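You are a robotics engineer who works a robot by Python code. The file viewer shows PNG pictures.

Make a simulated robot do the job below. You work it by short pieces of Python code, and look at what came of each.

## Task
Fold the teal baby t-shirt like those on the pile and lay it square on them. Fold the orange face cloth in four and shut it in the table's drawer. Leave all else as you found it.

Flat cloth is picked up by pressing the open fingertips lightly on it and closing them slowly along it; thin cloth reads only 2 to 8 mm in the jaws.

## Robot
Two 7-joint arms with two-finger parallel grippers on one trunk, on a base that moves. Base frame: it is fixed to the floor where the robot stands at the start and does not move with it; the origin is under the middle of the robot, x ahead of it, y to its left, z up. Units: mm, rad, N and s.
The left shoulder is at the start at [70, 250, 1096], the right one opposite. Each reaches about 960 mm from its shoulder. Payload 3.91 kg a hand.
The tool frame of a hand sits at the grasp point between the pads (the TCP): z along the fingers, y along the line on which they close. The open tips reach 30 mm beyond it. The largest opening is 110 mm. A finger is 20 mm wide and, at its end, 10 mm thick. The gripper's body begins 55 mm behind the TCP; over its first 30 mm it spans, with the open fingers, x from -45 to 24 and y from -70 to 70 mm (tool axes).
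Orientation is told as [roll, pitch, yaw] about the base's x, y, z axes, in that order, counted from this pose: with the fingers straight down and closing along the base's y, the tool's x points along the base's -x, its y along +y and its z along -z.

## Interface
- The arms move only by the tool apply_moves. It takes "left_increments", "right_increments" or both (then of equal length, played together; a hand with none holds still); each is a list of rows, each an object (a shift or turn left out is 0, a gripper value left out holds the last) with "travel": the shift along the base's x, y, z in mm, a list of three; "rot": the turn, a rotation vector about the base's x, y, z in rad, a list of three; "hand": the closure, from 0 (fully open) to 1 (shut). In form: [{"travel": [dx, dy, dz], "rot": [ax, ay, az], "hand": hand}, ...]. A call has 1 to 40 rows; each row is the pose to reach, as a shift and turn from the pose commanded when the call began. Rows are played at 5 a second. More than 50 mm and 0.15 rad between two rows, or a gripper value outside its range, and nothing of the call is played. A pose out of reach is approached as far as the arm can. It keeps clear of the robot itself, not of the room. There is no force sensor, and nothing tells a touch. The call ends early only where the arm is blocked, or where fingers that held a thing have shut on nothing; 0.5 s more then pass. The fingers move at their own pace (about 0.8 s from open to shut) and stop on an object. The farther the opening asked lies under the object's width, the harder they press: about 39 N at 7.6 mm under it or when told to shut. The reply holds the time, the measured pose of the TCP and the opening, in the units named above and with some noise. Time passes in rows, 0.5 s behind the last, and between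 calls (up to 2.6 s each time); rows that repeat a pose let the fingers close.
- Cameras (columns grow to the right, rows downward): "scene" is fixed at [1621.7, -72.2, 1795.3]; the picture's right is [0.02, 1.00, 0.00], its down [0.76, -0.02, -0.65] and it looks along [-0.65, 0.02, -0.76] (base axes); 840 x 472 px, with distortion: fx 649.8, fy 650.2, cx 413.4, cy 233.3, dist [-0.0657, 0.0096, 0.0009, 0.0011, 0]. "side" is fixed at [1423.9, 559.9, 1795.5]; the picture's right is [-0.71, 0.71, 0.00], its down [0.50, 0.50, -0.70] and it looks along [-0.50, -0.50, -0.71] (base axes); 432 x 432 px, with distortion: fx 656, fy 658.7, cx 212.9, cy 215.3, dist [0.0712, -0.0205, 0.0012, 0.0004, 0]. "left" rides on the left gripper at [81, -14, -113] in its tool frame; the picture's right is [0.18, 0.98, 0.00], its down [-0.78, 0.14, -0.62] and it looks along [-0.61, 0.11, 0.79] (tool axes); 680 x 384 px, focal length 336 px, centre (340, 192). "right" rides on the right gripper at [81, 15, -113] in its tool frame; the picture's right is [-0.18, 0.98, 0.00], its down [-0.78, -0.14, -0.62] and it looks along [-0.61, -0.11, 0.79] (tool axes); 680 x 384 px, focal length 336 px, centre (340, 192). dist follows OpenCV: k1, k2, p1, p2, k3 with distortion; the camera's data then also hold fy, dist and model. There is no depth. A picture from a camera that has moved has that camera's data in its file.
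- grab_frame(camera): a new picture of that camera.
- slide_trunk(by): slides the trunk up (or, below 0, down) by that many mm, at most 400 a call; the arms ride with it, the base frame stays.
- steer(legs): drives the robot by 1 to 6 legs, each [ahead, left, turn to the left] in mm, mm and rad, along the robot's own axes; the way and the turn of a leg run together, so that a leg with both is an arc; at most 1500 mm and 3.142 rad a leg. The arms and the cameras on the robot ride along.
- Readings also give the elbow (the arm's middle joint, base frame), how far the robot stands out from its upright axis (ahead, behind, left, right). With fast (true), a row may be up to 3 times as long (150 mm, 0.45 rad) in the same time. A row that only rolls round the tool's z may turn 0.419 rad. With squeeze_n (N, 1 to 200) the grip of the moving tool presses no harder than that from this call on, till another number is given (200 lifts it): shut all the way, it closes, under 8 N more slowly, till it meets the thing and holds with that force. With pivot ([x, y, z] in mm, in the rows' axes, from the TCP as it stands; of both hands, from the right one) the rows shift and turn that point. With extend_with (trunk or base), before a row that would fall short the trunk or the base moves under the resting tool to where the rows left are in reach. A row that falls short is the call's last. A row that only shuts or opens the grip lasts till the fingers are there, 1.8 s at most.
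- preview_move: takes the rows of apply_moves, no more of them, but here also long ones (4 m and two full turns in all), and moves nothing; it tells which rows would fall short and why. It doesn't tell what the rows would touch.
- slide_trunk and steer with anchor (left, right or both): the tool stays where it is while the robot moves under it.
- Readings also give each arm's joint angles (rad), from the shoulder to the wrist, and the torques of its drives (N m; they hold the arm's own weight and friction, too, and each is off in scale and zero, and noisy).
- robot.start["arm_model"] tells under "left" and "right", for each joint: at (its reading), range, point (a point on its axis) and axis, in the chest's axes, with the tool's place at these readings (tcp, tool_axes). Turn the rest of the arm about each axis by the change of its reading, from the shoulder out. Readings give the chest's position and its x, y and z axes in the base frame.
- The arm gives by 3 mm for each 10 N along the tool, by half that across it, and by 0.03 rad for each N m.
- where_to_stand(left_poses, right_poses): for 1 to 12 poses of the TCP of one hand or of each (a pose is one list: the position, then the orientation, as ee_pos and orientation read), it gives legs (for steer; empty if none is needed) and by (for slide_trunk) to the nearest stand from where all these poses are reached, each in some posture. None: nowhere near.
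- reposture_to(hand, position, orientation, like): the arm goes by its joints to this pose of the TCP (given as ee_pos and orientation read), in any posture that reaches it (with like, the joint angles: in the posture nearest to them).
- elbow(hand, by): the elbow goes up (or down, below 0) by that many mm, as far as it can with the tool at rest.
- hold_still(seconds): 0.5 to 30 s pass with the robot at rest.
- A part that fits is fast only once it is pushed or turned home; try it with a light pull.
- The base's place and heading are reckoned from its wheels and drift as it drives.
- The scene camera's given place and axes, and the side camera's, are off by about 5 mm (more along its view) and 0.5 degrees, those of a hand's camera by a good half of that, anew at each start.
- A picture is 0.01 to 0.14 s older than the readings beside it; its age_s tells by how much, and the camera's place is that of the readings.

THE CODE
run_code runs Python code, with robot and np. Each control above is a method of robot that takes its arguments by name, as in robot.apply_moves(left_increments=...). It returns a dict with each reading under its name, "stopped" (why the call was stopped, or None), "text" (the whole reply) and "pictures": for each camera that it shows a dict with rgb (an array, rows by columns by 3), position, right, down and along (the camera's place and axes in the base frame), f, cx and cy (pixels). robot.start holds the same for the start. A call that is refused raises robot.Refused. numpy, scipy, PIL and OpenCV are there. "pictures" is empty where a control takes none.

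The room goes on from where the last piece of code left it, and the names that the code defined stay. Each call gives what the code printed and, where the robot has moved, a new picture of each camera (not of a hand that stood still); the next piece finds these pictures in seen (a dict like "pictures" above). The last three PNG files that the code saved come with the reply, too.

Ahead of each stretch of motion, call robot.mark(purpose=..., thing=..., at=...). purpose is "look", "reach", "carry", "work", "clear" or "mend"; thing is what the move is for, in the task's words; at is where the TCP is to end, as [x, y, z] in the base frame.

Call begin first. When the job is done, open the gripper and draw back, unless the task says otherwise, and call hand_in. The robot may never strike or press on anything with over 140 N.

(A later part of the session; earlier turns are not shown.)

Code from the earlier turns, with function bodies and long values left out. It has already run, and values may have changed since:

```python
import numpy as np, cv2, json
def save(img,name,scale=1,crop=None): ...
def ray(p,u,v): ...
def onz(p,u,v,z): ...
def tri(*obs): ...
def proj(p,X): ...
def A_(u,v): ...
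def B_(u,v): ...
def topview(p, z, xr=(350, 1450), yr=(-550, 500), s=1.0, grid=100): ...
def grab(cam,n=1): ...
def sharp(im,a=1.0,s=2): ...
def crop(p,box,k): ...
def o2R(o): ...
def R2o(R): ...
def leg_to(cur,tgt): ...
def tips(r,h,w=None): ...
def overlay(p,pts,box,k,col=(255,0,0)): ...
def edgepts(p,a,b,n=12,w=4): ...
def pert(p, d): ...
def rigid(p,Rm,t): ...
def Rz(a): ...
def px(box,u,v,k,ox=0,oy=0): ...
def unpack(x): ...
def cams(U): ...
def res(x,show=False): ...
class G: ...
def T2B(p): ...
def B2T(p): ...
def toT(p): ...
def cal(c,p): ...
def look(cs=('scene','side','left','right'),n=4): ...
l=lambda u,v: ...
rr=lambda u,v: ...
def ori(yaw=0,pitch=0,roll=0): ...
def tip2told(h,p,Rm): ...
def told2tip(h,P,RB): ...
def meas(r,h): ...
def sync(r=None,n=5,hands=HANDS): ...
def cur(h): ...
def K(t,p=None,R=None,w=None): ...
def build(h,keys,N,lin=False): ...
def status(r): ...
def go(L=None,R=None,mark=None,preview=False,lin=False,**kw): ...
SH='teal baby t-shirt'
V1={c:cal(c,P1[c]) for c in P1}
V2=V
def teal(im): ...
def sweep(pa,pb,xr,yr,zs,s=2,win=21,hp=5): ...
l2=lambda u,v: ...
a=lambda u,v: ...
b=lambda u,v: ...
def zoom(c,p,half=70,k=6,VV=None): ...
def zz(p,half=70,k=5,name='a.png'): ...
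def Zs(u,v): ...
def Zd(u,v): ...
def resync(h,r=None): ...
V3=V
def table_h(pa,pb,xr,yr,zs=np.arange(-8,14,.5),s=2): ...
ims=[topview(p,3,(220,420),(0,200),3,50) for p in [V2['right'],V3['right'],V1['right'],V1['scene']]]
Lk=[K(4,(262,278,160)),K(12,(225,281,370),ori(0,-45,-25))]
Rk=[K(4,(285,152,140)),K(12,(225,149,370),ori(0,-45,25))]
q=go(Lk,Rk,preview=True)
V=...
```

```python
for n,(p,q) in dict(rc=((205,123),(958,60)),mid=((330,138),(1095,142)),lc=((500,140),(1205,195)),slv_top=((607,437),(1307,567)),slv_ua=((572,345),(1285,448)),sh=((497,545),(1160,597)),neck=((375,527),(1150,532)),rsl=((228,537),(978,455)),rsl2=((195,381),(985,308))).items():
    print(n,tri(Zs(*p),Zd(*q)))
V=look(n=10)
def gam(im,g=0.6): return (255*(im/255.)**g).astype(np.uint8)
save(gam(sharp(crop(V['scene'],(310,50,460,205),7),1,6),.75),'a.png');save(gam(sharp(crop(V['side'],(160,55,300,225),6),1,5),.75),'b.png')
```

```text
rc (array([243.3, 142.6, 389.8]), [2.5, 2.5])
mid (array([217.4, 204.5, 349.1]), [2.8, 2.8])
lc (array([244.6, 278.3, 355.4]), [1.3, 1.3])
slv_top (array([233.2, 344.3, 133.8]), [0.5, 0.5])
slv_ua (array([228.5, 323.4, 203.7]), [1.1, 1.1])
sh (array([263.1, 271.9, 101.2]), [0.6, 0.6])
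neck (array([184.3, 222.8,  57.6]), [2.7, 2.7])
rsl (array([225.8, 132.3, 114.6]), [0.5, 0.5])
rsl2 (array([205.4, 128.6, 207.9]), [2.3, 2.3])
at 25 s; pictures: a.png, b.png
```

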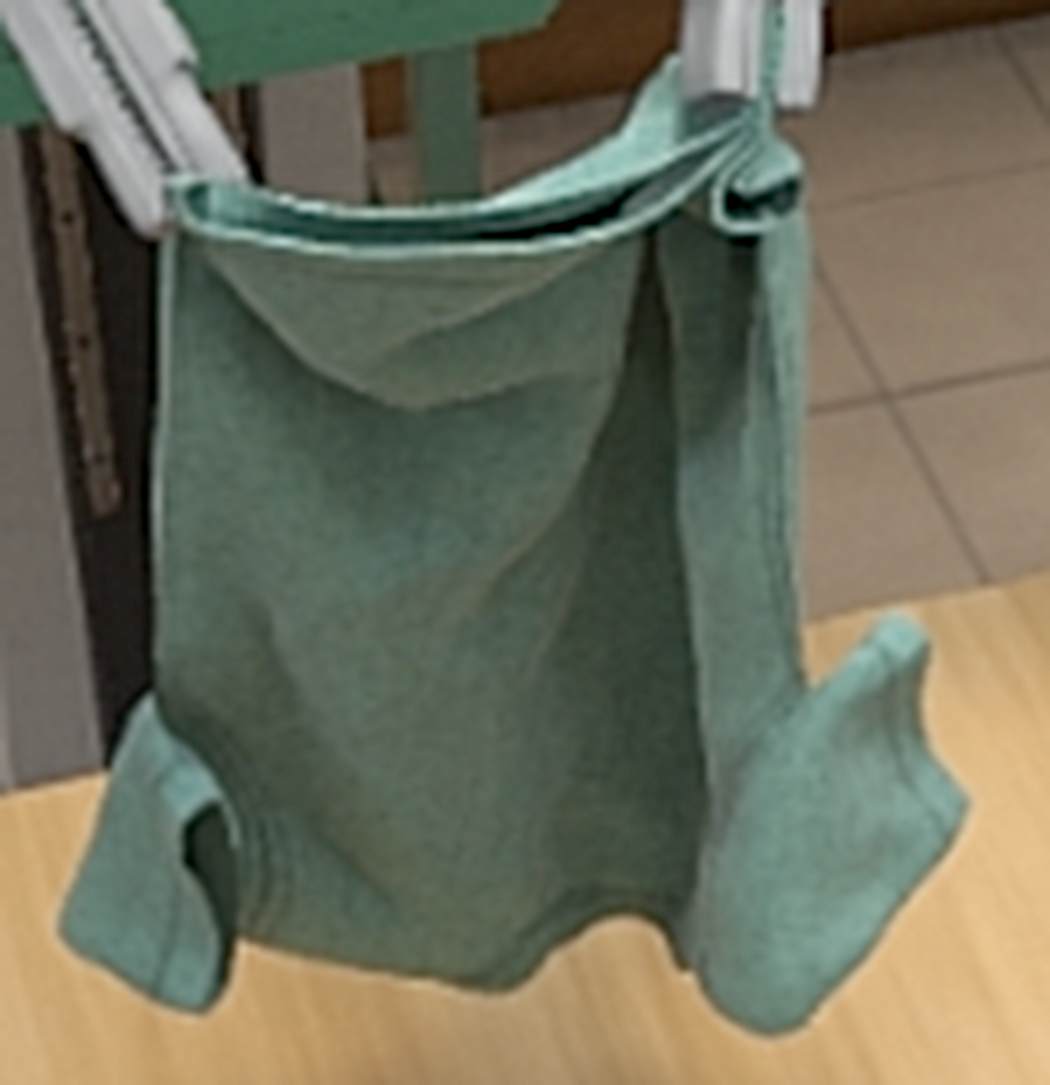

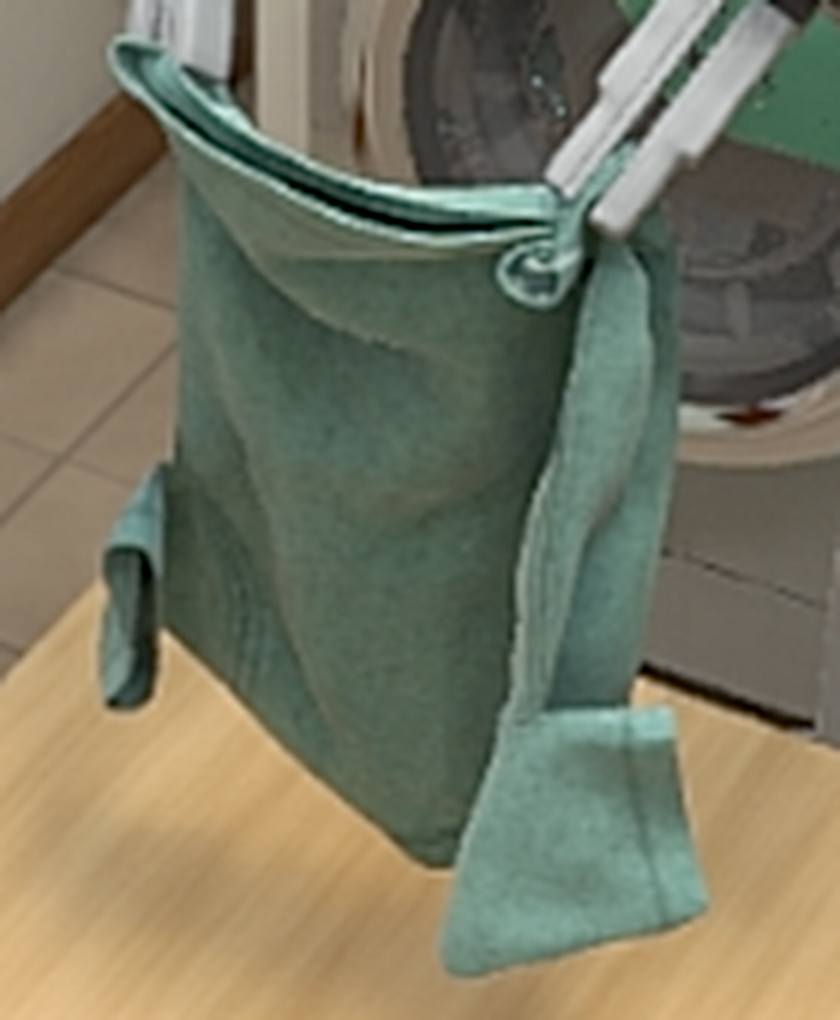

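```python
def pair(t,u,vc,w,d,RL=None,RR=None): return K(t,(u,vc+d/2,w),RL),K(t,(u,vc-d/2,w),RR)
ks=[pair(9,(415),150,350,143,ori(0,-50,-5),ori(0,-50,20)),pair(12,405,150,308,143),pair(16,320,156,255,143),pair(21,195,168,140,143),pair(25,100,176,55,143),pair(29,35,180,24,143,ori(0,-55,0),ori(0,-55,15))]
Lk=[k[0] for k in ks];Rk=[k[1] for k in ks]
q=go(Lk,Rk,preview=True)
```

```text
{'left': array([35.978,  0.04 ]), 'right': array([35.974,  0.014])}
left hand would fall short: row 28, 29 (row 28: the arm would meet the robot's body; short by 3.0 mm and 0.0 rad; the last pose is in reach with the trunk moved by 100.0 mm; with extend_with the robot looks for a place from which the rows are in reach)
right hand would fall short: row 22, 23, 24, 25, 26, 27, 28, 29 (row 22: joint 4 at its end (1 is at the shoulder); short by 22.0 mm and 0.0 rad; the last pose is in reach with the trunk moved by 100.0 mm; with extend_with the robot looks for a place from which the rows are in reach)
at 25 s; pictures: scene, side
```

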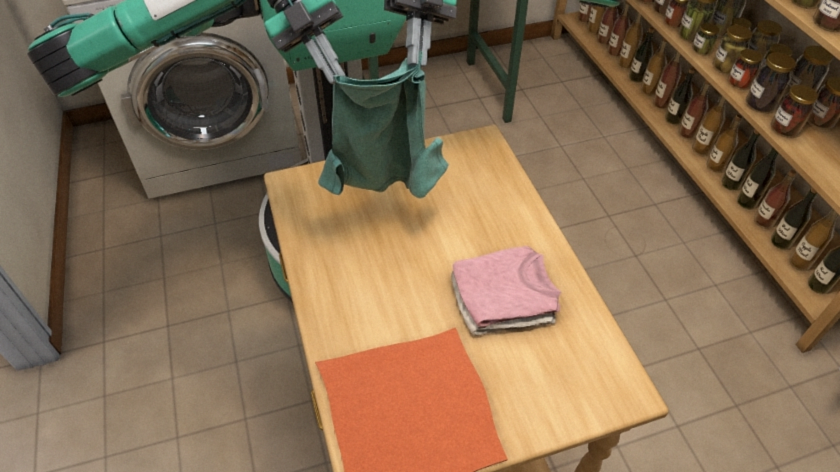

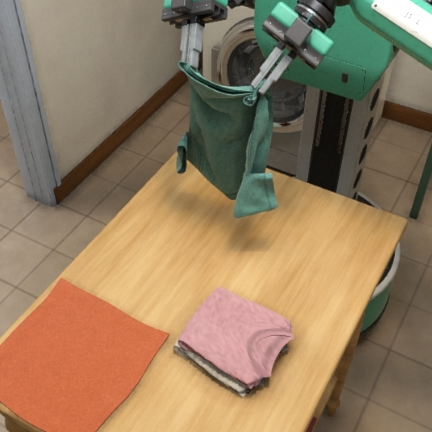

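```python
robot.mark(purpose='work',thing=SH,at=[float(x) for x in G.cmd['left'][0]])
r=robot.slide_trunk(by=140,anchor='both');G.r=r;status(r)
q=go(Lk,Rk,preview=True)
```

```text
left tip [224.3 280.6 368.6] err [-0.7 -0.4 -1.4] rerr 0.003 w 4.6 q [ 1.59  0.64 -1.36  2.28  0.9  -1.44  1.83] tq [20.5  0.9  8.1 -1.6 -0.5  0.2  0.1] elb [ 75. 709. 448.]
right tip [225.4 149.6 369.7] err [ 0.4  0.6 -0.3] rerr 0.003 w 2.8 q [ 1.61  0.77 -1.36  2.32 -2.2   1.38 -1.36] tq [17.5 -0.5  8.6 -0.6 -0.8 -0.3  0. ] elb [  47. -277.  453.]
t 28.0 stopped None chest [-322.  235.  437.]
{'left': array([35.978,  0.04 ]), 'right': array([35.974,  0.014])}
right hand would fall short: row 20, 21, 22, 23, 24, 25, 26, 27, 28, 29 (row 20: joint 5 at its end (1 is at the shoulder); short by 29.0 mm and 0.017 rad; another posture of the arm reaches the last pose; with extend_with the robot looks for a place from which the rows are in reach)
at 28 s; pictures: scene, side
```

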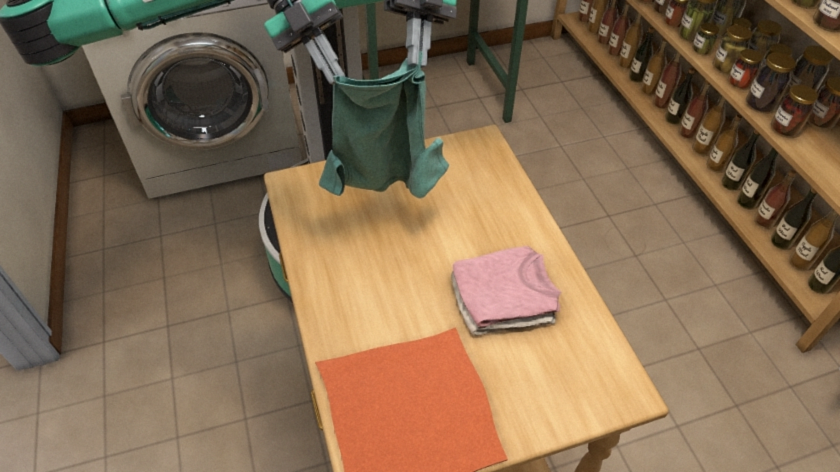

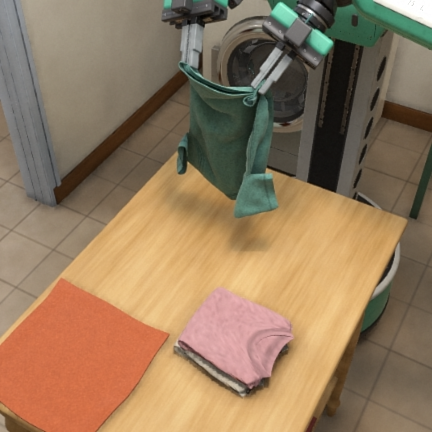

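```python
def lay(pe,rr,rl=0,ue=35,ym=0):
    ks=[pair(9,415,150,350,143,ori(0,-50,-5),ori(0,-50,22)),pair(12,405,150,308,143),pair(16,320,156,255,143),pair(21,195,168,140,143,ori(0,pe,rl),ori(ym,pe,rr)),pair(25,100,176,55,143),pair(29,ue,180,24,143,ori(0,pe,rl),ori(ym,pe,rr))]
    return [k[0] for k in ks],[k[1] for k in ks]
for pe,rr in [(-45,20),(-45,35),(-40,25),(-35,20),(-30,20),(-50,45)]:
    print(pe,rr);go(*lay(pe,rr),preview=True)
```

```text
-45 20
{'left': array([35.628,  0.04 ]), 'right': array([35.632,  0.011])}
right hand would fall short: row 22, 23, 24, 25, 26, 27, 28, 29 (row 22: joint 5 at its end (1 is at the shoulder); short by 27.0 mm and 0.0 rad; another posture of the arm reaches the last pose; with extend_with the robot looks for a place from which the rows are in reach)
-45 35
{'left': array([35.628,  0.04 ]), 'right': array([35.778,  0.02 ])}
every row is in reach
-40 25
{'left': array([35.41,  0.04]), 'right': array([35.453,  0.015])}
right hand would fall short: row 23, 24, 25, 26, 27, 28, 29 (row 23: joint 5 at its end (1 is at the shoulder); short by 7.0 mm and 0.0 rad; another posture of the arm reaches the last pose; with extend_with the robot looks for a place from which the rows are in reach)
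-35 20
{'left': array([35.197,  0.04 ]), 'right': array([35.205,  0.022])}
right hand would fall short: row 25, 26, 27, 28, 29 (row 25: joint 5 at its end (1 is at the shoulder); short by 23.0 mm and 0.0 rad; another posture of the arm reaches the last pose; with extend_with the robot looks for a place from which the rows are in reach)
-30 20
{'left': array([35.002,  0.04 ]), 'right': array([35.002,  0.029])}
right hand would fall short: row 27, 28, 29 (row 27: joint 5 at its end (1 is at the shoulder); short by 21.0 mm and 0.0 rad; another posture of the arm reaches the last pose; with extend_with the robot looks for a place from which the rows are in reach)
-50 45
{'left': array([35.846,  0.04 ]), 'right': array([36.128,  0.033])}
every row is in reach
at 28 s; pictures: scene, side
```

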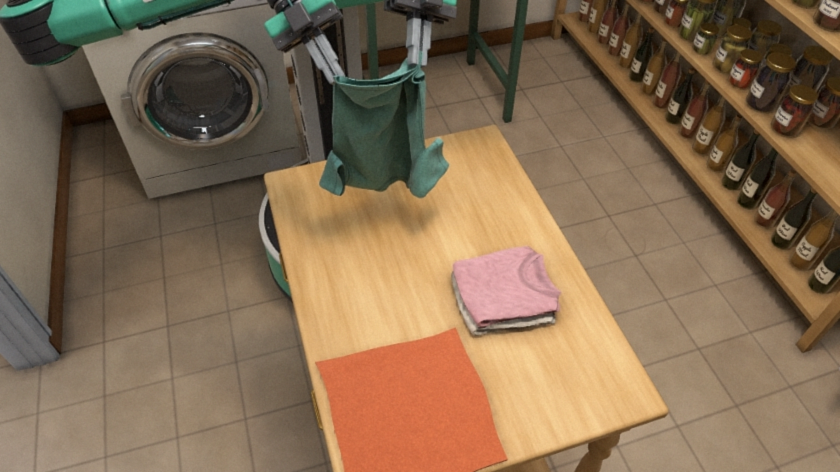

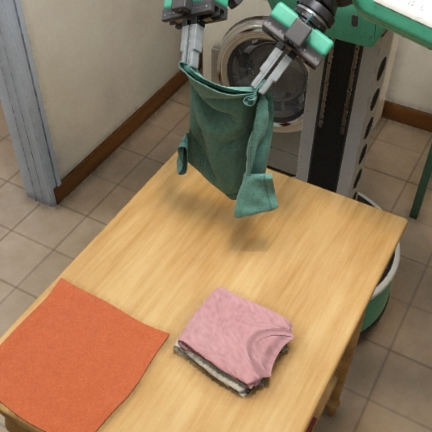

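```python
def hand_pts(p,Rm,w=0,h='left'):
    pts=[(sx*10,sy*(w/2+10),30) for sx in(-1,1) for sy in(-1,1)]
    pts+=[(x,y,z) for x in(-45,28) for y in(-72,72) for z in(-55,-110)]
    pts+=[(x,y+(-14 if h=='left' else 15),z) for x in(65,105) for y in(-25,25) for z in(-100,-145)]
    return np.asarray(p)+(np.array(pts,float)-[0,0,30])@Rm.T
D=139
ks=[pair(9,415,150,350,D,ori(0,-50,-5),ori(0,-48,25)),pair(12,405,150,308,D),pair(16,320,156,255,D),pair(21,195,168,140,D,ori(0,-48,0),ori(0,-45,35)),pair(25,100,176,55,D),pair(29,38,180,26,D,ori(0,-50,0),ori(0,-45,35))]
Lk=[k[0] for k in ks];Rk=[k[1] for k in ks]
q=go(Lk,Rk,preview=True)
if 'every row' in q['text']:
    r=go(Lk,Rk,mark=('work',SH))
    V=look()
    def tv(cs=('scene','side'),z=8,xr=(-20,440),yr=(-20,460),s=1.5,name='a.png'):
        save(np.hstack([topview(V[c],z,xr,yr,s,50) for c in cs]),name)
    tv();zz((190,200,10),105,3.5,'b.png')
```

```text
{'left': array([35.759,  0.04 ]), 'right': array([35.833,  0.015])}
every row is in reach
left tip [ 36.1 248.5  26.3] err [-1.9 -1.   0.3] rerr 0.003 w 4.6 q [ 1.07  0.17 -2.15  2.21  0.08 -1.96  2.17] tq [15.1 -1.2  5.   4.8 -0.2 -0.5  0.2] elb [ 86. 537. 239.]
right tip [ 37.4 110.9  27.2] err [-0.6  0.4  1.2] rerr 0.003 w 2.8 q [-0.64  0.13 -0.21  2.41 -2.86  0.85 -2.73] tq [-4.   0.9  0.  10.   0.3 -0.6  0. ] elb [-477.  -62.  107.]
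t 35.2 stopped None chest [-325.  234.  438.]
at 35 s; pictures: scene, right, left, side, a.png, b.png
```

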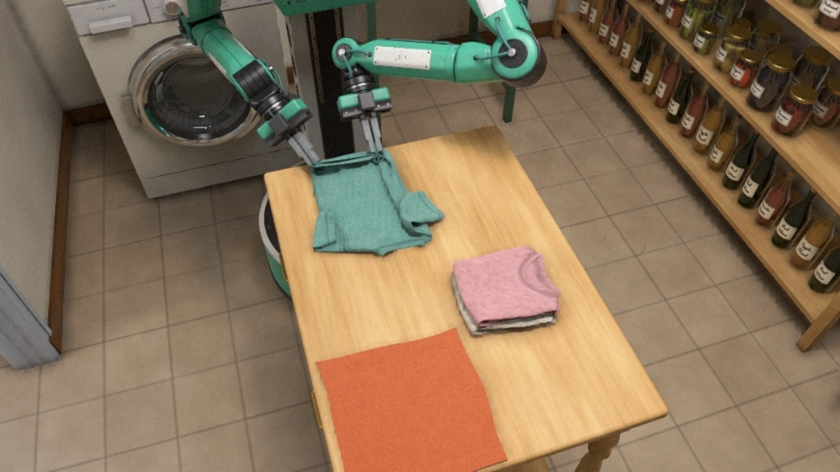

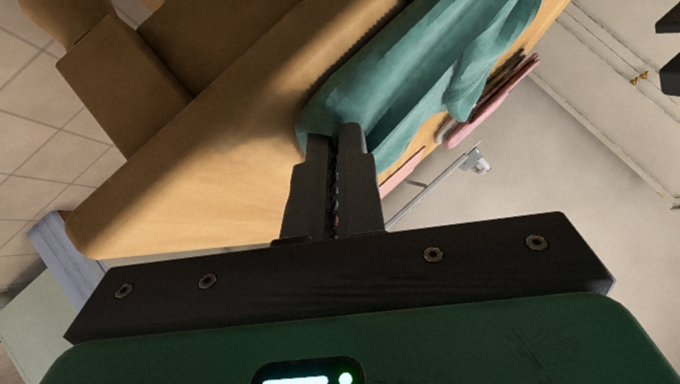

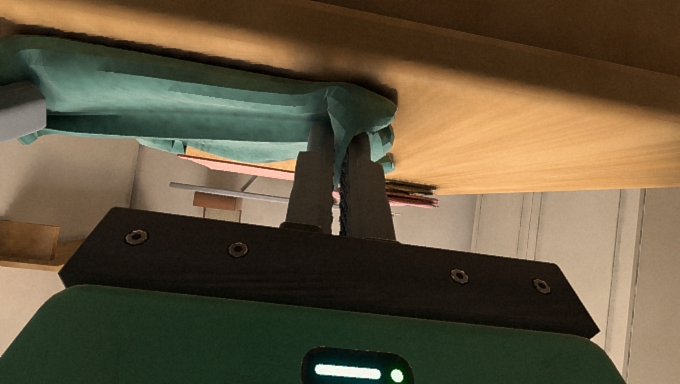

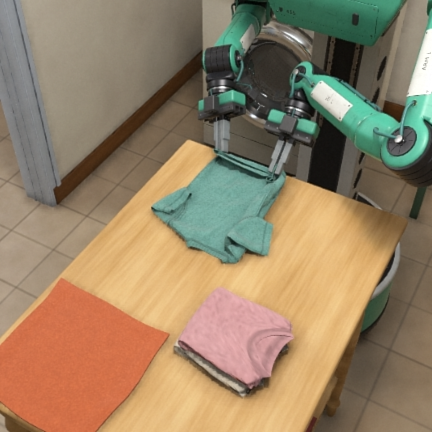

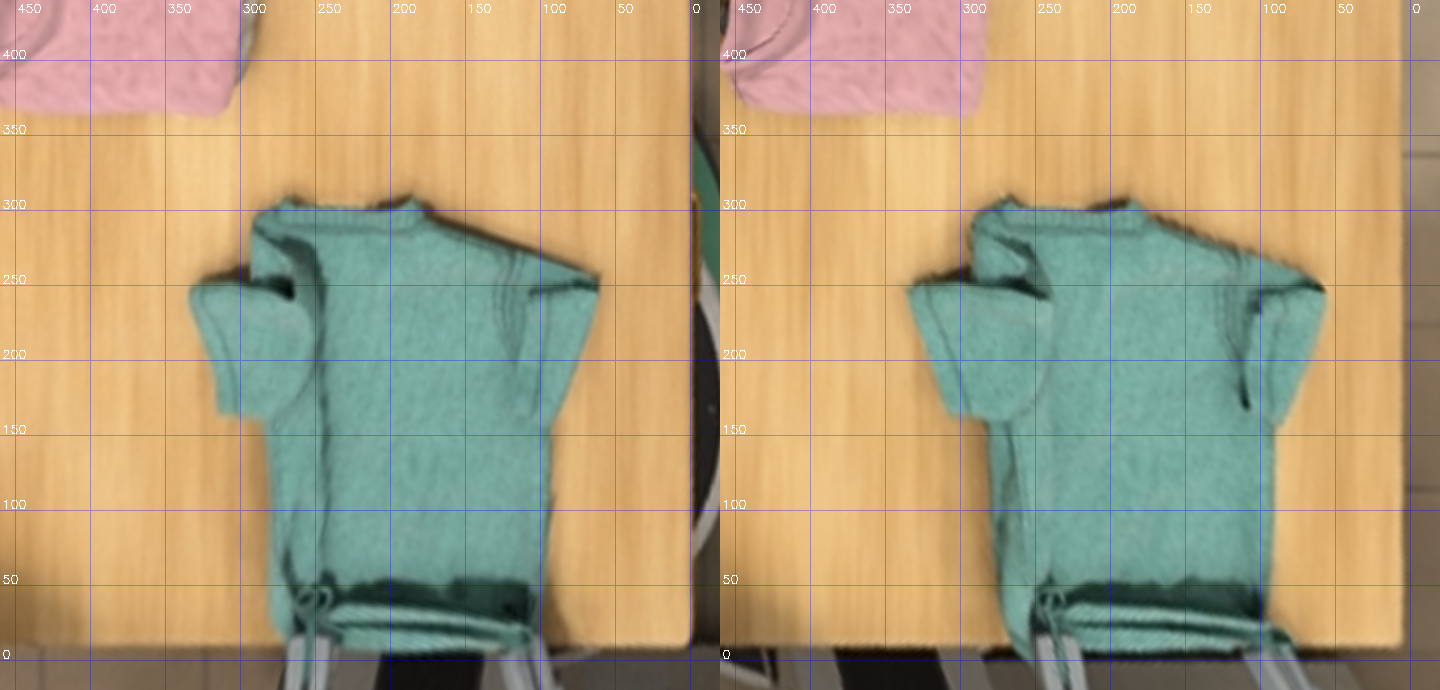

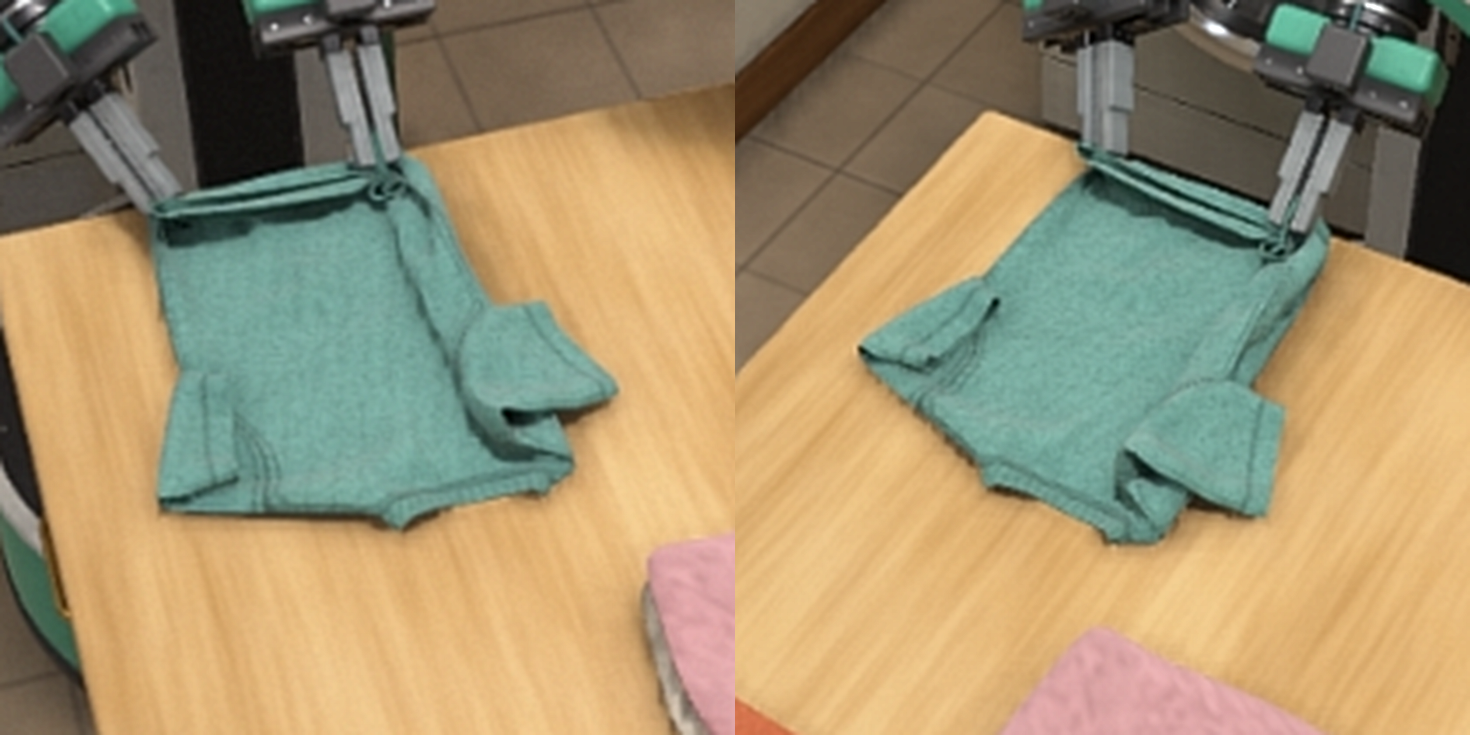

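```python
for pe,rr,ue,we in [(-45,35,-12,40),(-45,42,-12,40),(-40,45,-12,40),(-45,50,-12,40)]:
    Lk=[K(4,(ue,249,we),ori(0,-50,-10)),K(5,w=40)];Rk=[K(4,(ue,111,we),ori(0,pe,rr)),K(5,w=40)]
    print(pe,rr);q=go(Lk,Rk,preview=True)
save(gam(sharp(crop(V['scene'],(300,140,450,265),8),1,6),.85),'a.png');save(gam(sharp(crop(V['side'],(145,140,295,275),8),1,6),.85),'b.png')
```

```text
-45 35
{'left': array([17.846,  0.044]), 'right': array([17.849,  0.   ])}
every row is in reach
-45 42
{'left': array([17.846,  0.044]), 'right': array([17.749,  0.031])}
every row is in reach
-40 45
{'left': array([17.846,  0.044]), 'right': array([17.341,  0.049])}
every row is in reach
-45 50
{'left': array([17.846,  0.044]), 'right': array([17.648,  0.065])}
every row is in reach
at 35 s; pictures: scene, side, a.png, b.png
```

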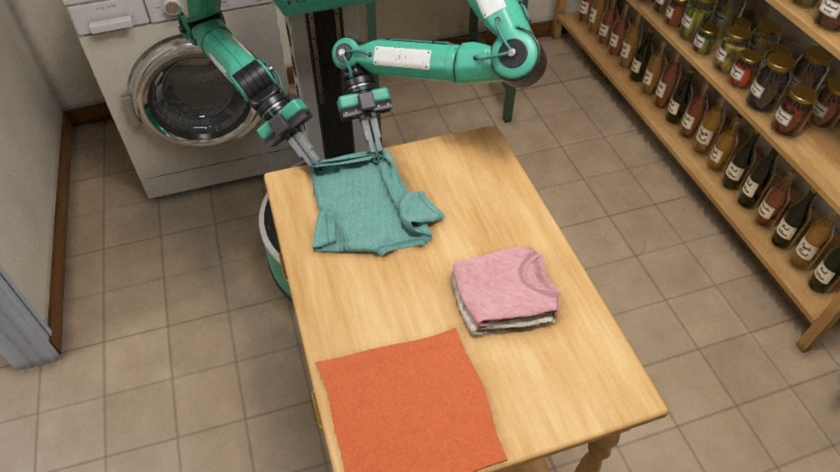

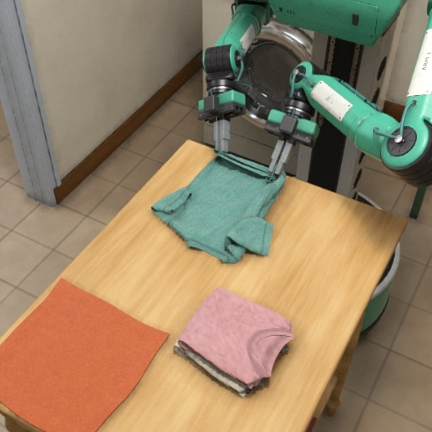

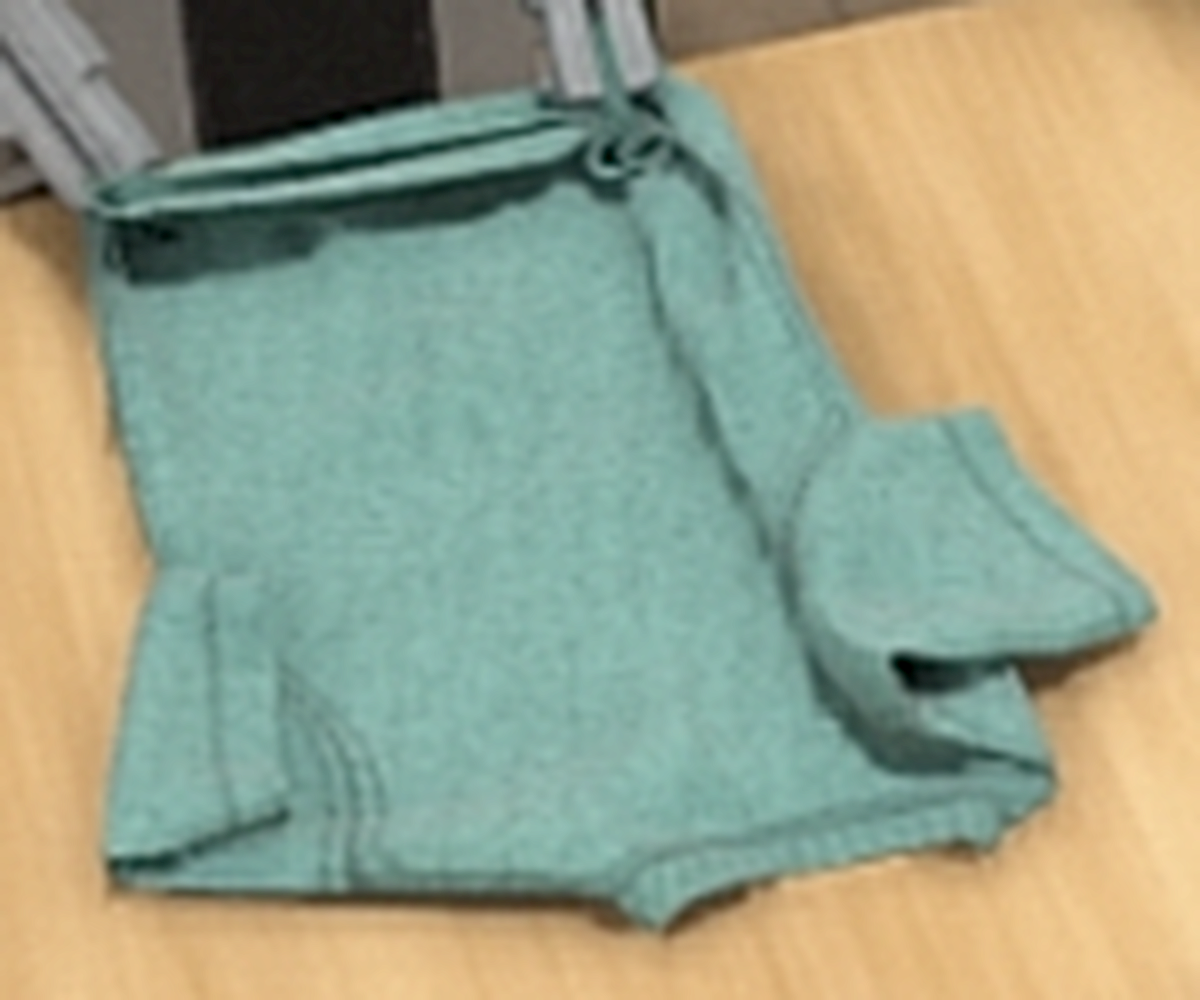

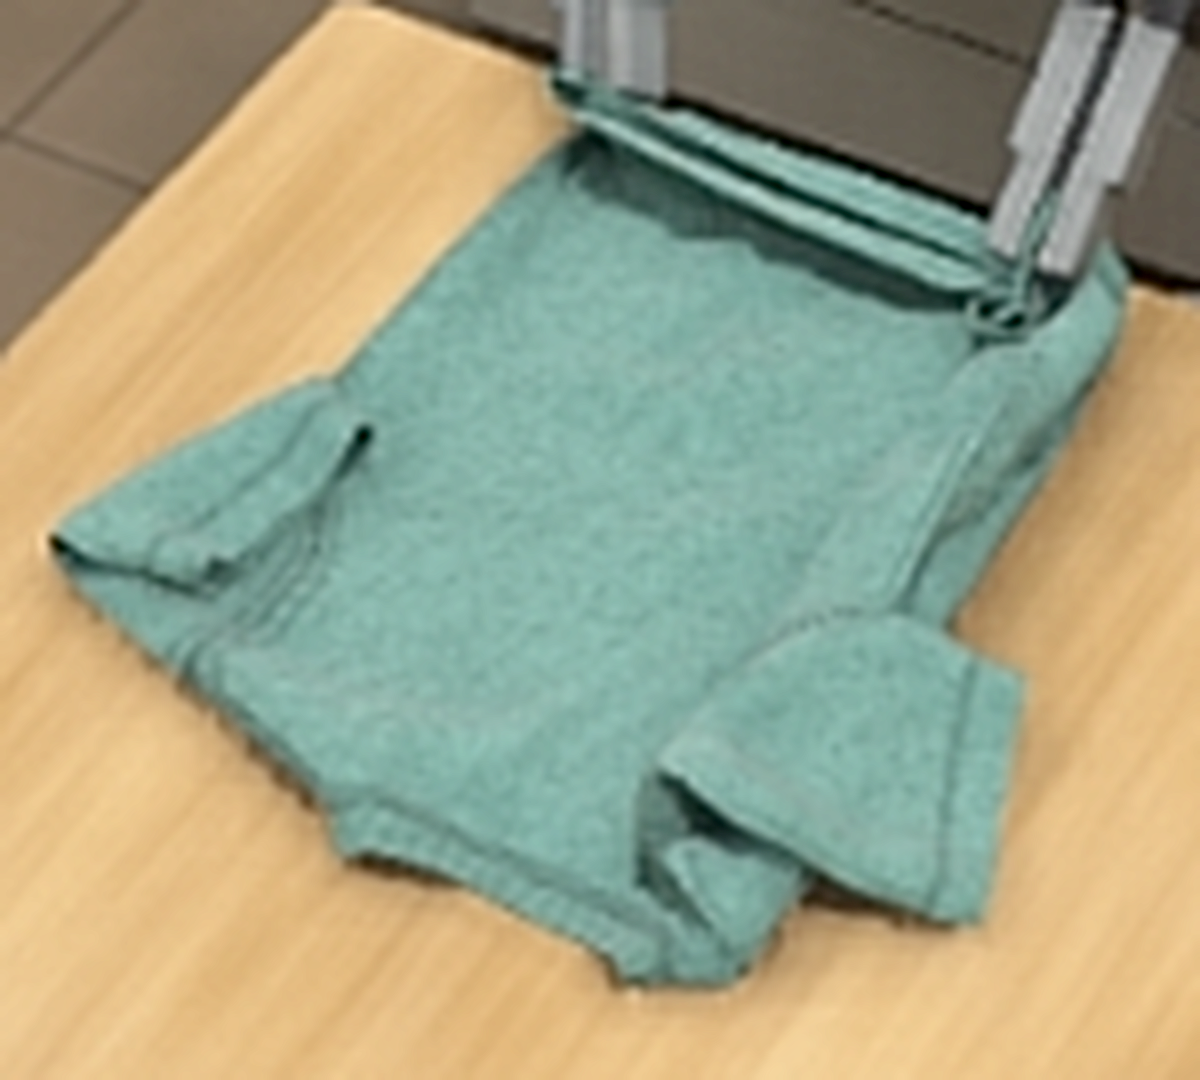

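```python
Lk=[K(4,(-10,249,42),ori(0,-50,-10),0),K(5,w=40),K(6,(-10,249,42)),K(9,(-22,262,85))];Rk=[K(4,(-10,111,42),ori(0,-42,42),0),K(5,w=40),K(6,(-10,111,42)),K(9,(-22,95,85))]
q=go(Lk,Rk,preview=True)
if 'every row' in q['text']:
    r=go(Lk,Rk,mark=('clear',SH))
    V=look();tv(xr=(-60,400));zz((150,200,10),105,3.5,'b.png')
```

```text
{'left': array([22.388,  0.044]), 'right': array([22.834,  0.033])}
left hand would fall short: row 8, 9 (row 8: the arm would meet the robot's body; short by 18.0 mm and 0.0 rad; the last pose is in reach with the trunk moved by 50.0 mm; with extend_with the robot looks for a place from which the rows are in reach)
right hand would fall short: row 8, 9 (row 8: joint 4 at its end (1 is at the shoulder); short by 24.0 mm and 0.0 rad; the last pose is in reach with the trunk moved by 50.0 mm; with extend_with the robot looks for a place from which the rows are in reach)
at 35 s; pictures: scene, side
```

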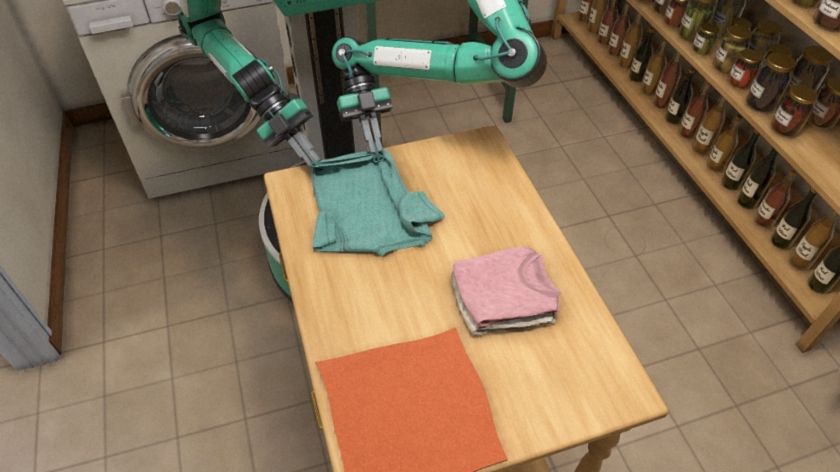

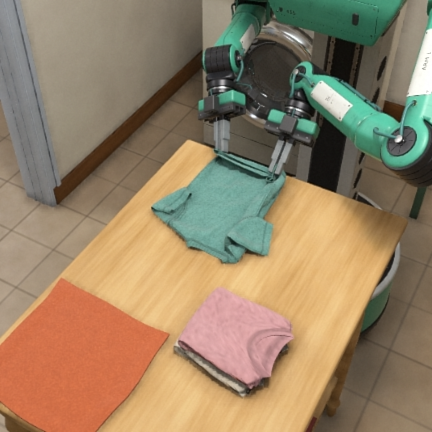

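```python
Lk=[K(4,(-10,249,42),ori(0,-50,-10),0),K(5,w=44)];Rk=[K(4,(-10,111,42),ori(0,-42,42),0),K(5,w=44)]
r=go(Lk,Rk,mark=('clear',SH))
V=look();tv(xr=(-60,400));zz((150,200,10),105,3.5,'b.png')
```

```text
left tip [-11.4 248.2  41.8] err [-1.4 -0.8 -0.2] rerr 0.004 w 43.7 q [ 0.95  0.21 -2.15  2.32 -0.13 -2.01  2.2 ] tq [13.2 -1.1  5.3  5.1 -0.4 -0.3  0.4] elb [ 57. 554. 200.]
right tip [-10.5 110.8  42.6] err [-0.5 -0.2  0.6] rerr 0.005 w 44.4 q [-0.77  0.22 -0.18  2.48 -2.69  0.78 -2.72] tq [-6.3  1.1  0.1 10.2  0.3 -0.7 -0. ] elb [-514.  -99.  143.]
t 37.0 stopped None chest [-325.  234.  438.]
at 37 s; pictures: scene, right, left, side, a.png, b.png
```

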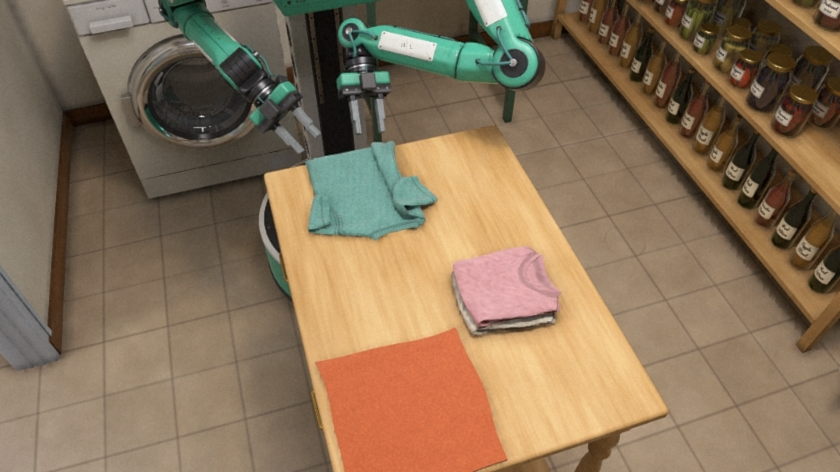

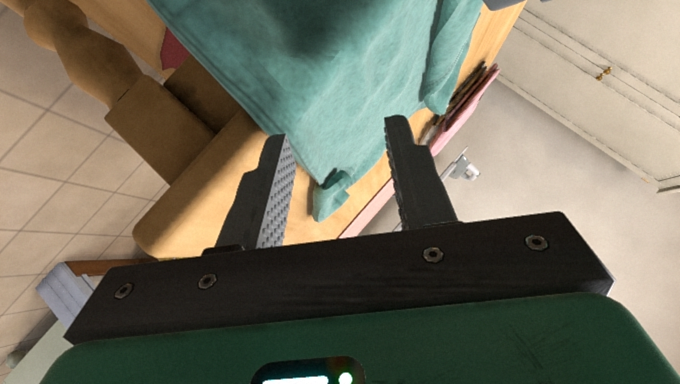

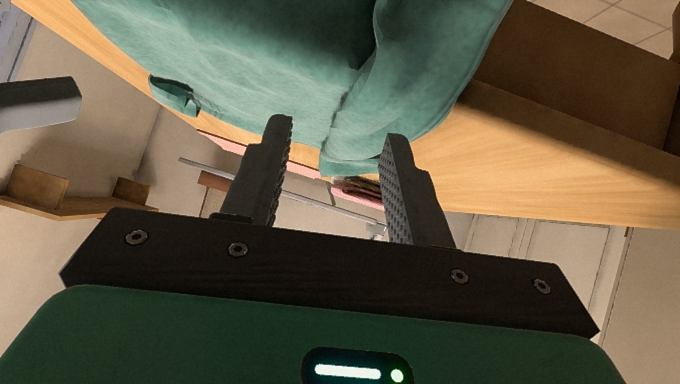

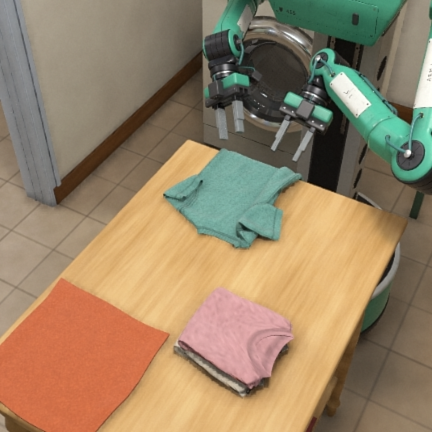

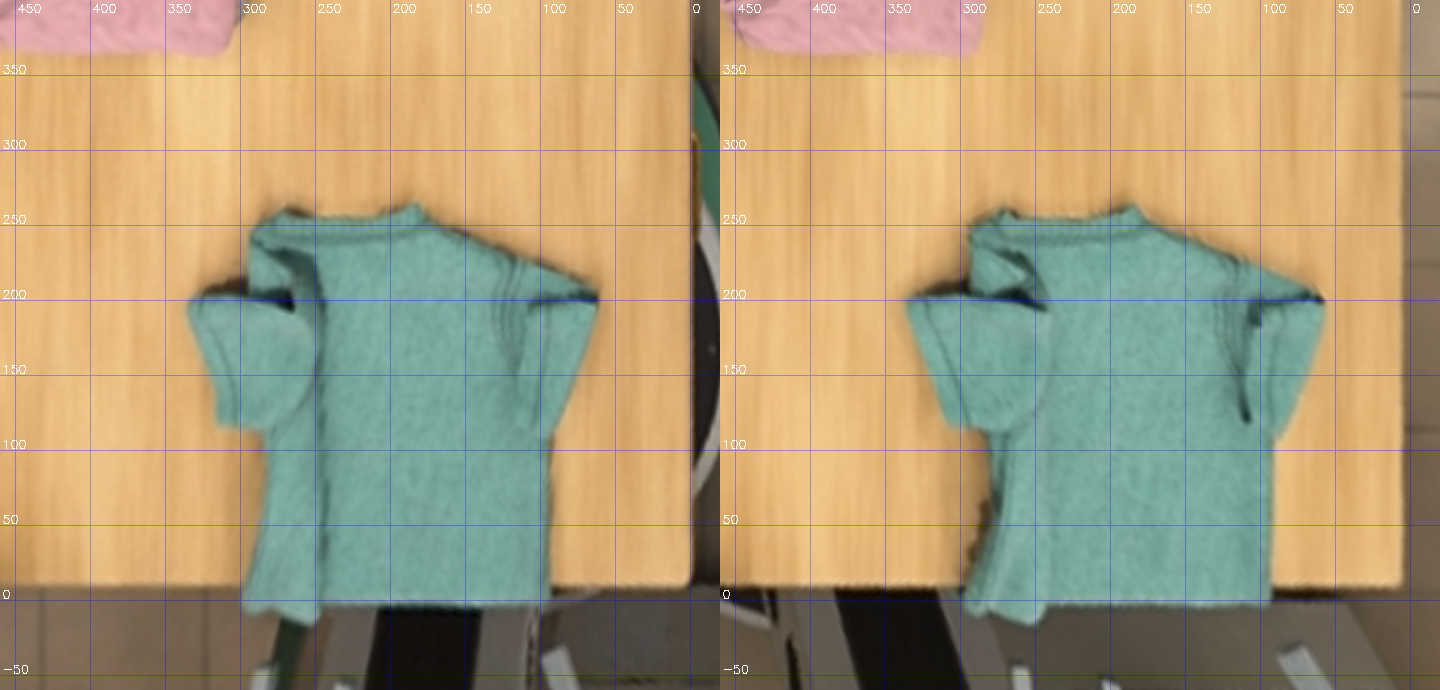

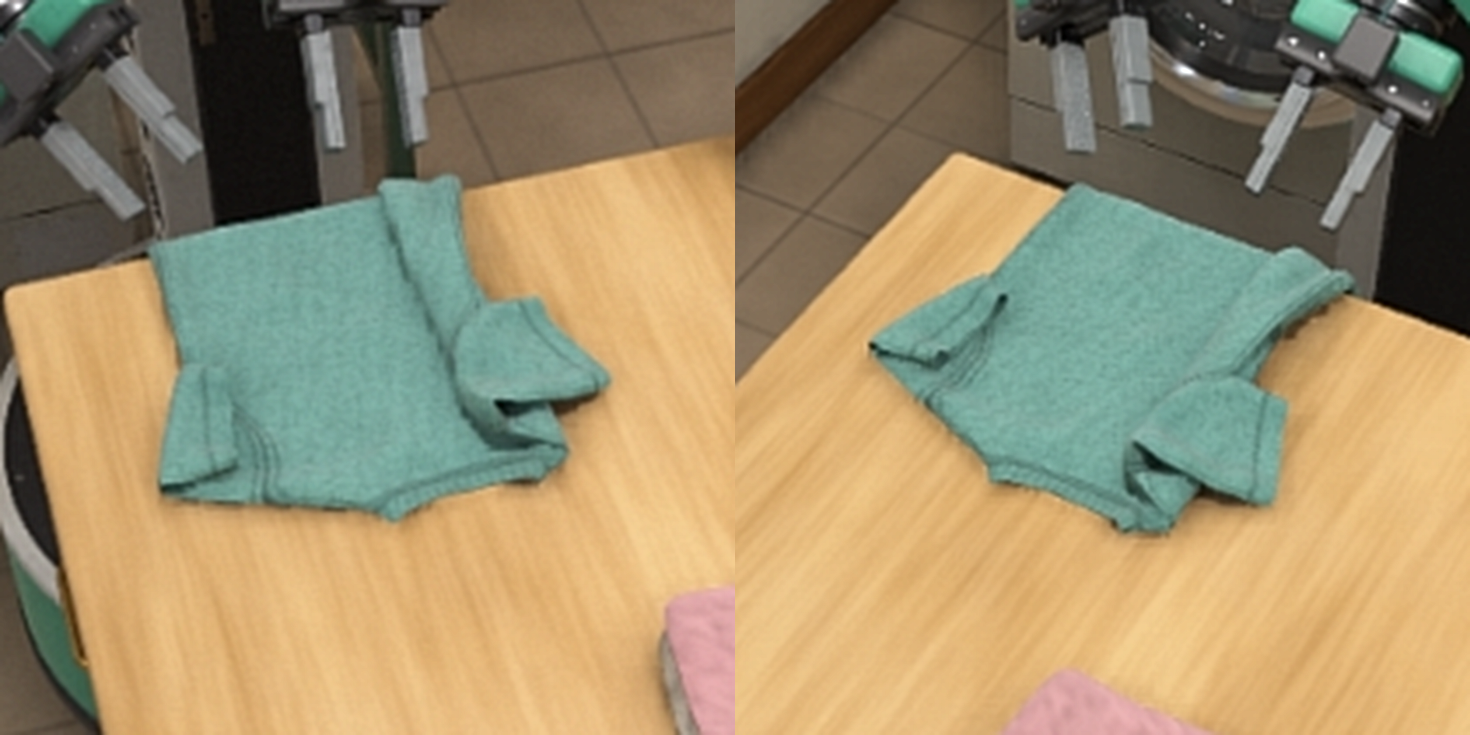

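```python
for n,(p,q) in dict(lc_top=((609,381),(1274,503)),lc_ua=((538,298),(1287,400)),np_r=((395,519),(993,479)),np_l=((541,481),(1122,529)),rfold=((161,490),(869,347)),rcuff=((238,467),(944,360))).items():
    print(n,tri(Zs(*p),Zd(*q)))
Lk=[K(3,(40,275,75)),K(9,(181,322,62),ori(14,0,-15),46)];Rk=[K(3,(45,105,72)),K(10,(230,138,55),ori(42),46)]
q=go(Lk,Rk,preview=True)
```

```text
lc_top (array([192.9, 336. ,   2.8]), [0.5, 0.5])
lc_ua (array([127.6, 311.9,  19. ]), [1.1, 1.1])
np_r (array([261.7, 184.6,   7.1]), [0.6, 0.6])
np_l (array([261.9, 271.2,  10.4]), [0.9, 0.9])
rfold (array([205.4,  61.8,  11.7]), [0.3, 0.3])
rcuff (array([194.1, 108.2,   8.5]), [3.2, 3.2])
{'left': array([35.745,  0.102]), 'right': array([38.347,  0.139])}
right hand would fall short: row 2, 3 (row 2: joint 4 at its end (1 is at the shoulder); short by 30.0 mm and 0.14 rad; another posture of the arm reaches the last pose; with extend_with the robot looks for a place from which the rows are in reach)
at 39 s; pictures: scene, side
```

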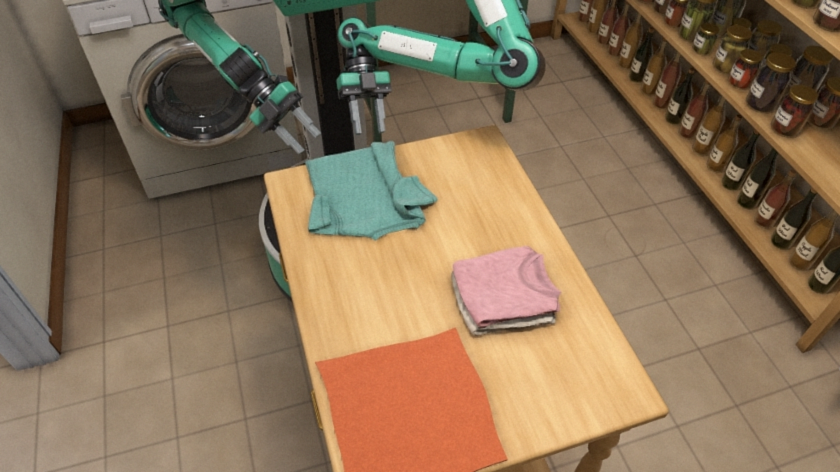

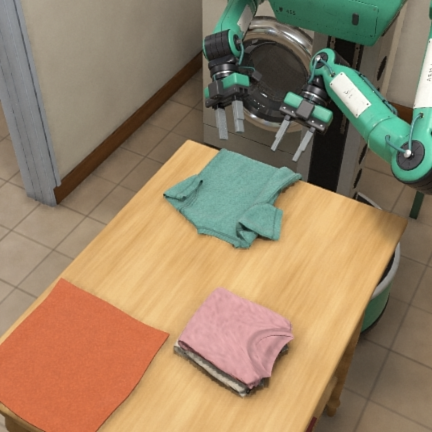

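```python
Lk=[K(3,(45,275,72)),K(10,(181,322,62),ori(14,0,-15),46)];Rk=[K(1,R=cur('right')[1]),K(3,(62,112,55)),K(6,(150,125,68)),K(11,(230,138,55),ori(42),46)]
q=go(Lk,Rk,preview=True)
if 'every row' in q['text']:
    r=go(Lk,Rk,mark=('reach',SH))
    V=look();tv(('left','right'),8,(100,330),(50,410),2)
```

```text
{'left': array([31.216,  0.092]), 'right': array([35.376,  0.139])}
every row is in reach
left tip [178.8 321.4  61.5] err [-2.2 -0.6 -0.5] rerr 0.006 w 46.7 q [ 1.25  0.67 -1.63  1.92  1.32 -1.17  1.5 ] tq [20.6  1.6  8.7  1.6  0.   0.2  0.2] elb [ 51. 720. 336.]
right tip [229.2 138.8  55.7] err [-0.8  0.8  0.7] rerr 0.002 w 44.4 q [ 0.9   0.45 -1.1   1.73 -2.16  1.77 -2.79] tq [20.3  1.7  8.5  5.8 -0.1 -0.   0. ] elb [  38. -172.  215.]
t 41.9 stopped None chest [-322.  235.  438.]
at 42 s; pictures: scene, right, left, side, a.png
```

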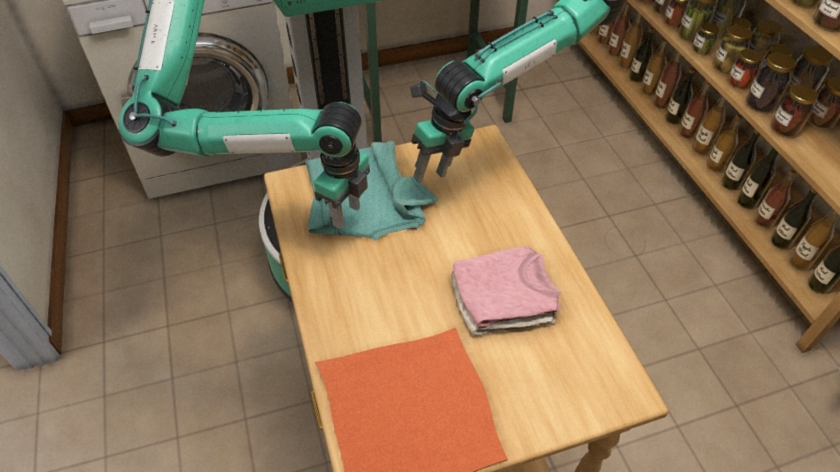

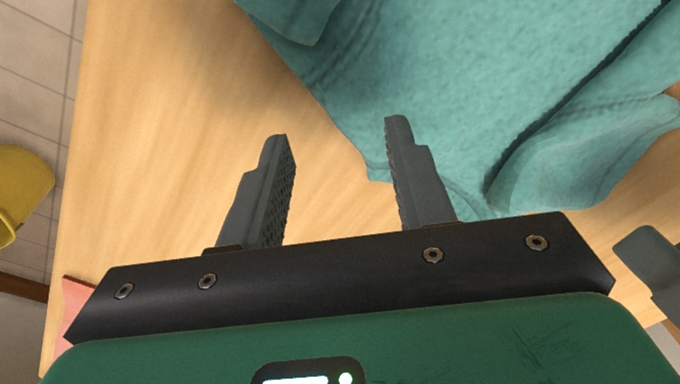

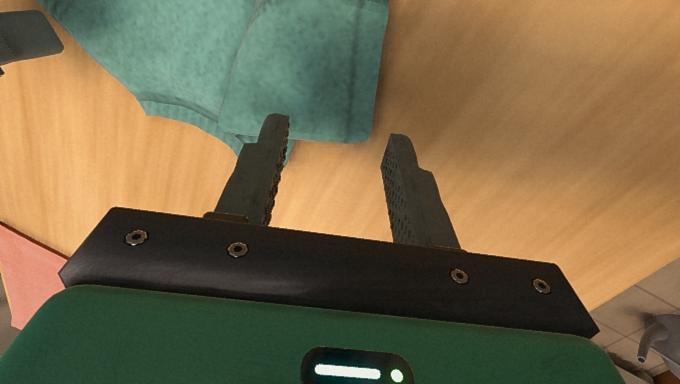

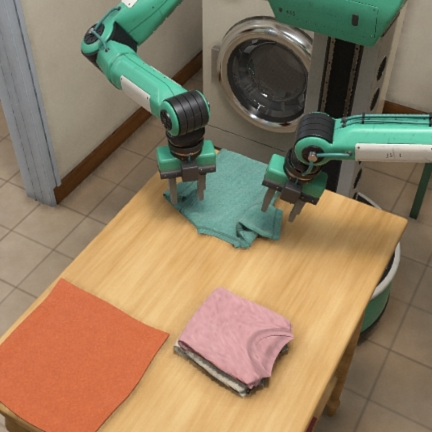

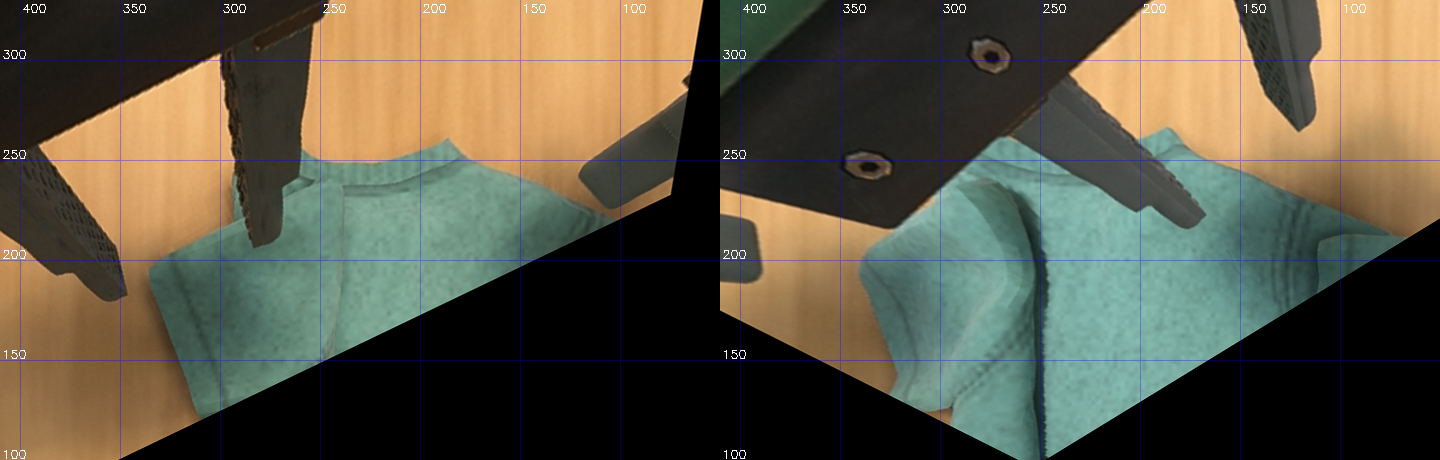

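```python
G.w['right']=44.4
Lk=[K(3,(184,323,18),ori(17)),K(5,(184,323,3))];Rk=[K(3,(227,142,18)),K(5,(227,142,4.5))]
r=go(Lk,Rk,mark=('reach',SH))
V=look(('left','right'),2)
save(np.hstack([crop(V['left'],(200,40,480,230),2.5),crop(V['right'],(200,40,480,230),2.5)]),'a.png')
```

```text
left tip [182.5 321.4   7.4] err [-1.5 -1.6  4.4] rerr 0.01 w 46.5 q [ 1.25  0.51 -1.73  1.8   1.21 -1.32  1.64] tq [16.8  0.8  5.2 -0.2  0.1 -0.1  0.2] elb [ 81. 665. 321.]
right tip [226.5 142.9   8.4] err [-0.5  0.9  3.9] rerr 0.007 w 44.4 q [ 0.93  0.47 -1.26  1.68 -2.14  1.61 -2.76] tq [16.1  0.8  5.7  4.   0.1 -0.2 -0. ] elb [  41. -178.  225.]
t 43.2 stopped None chest [-323.  235.  438.]
at 43 s; pictures: scene, right, left, side, a.png
```

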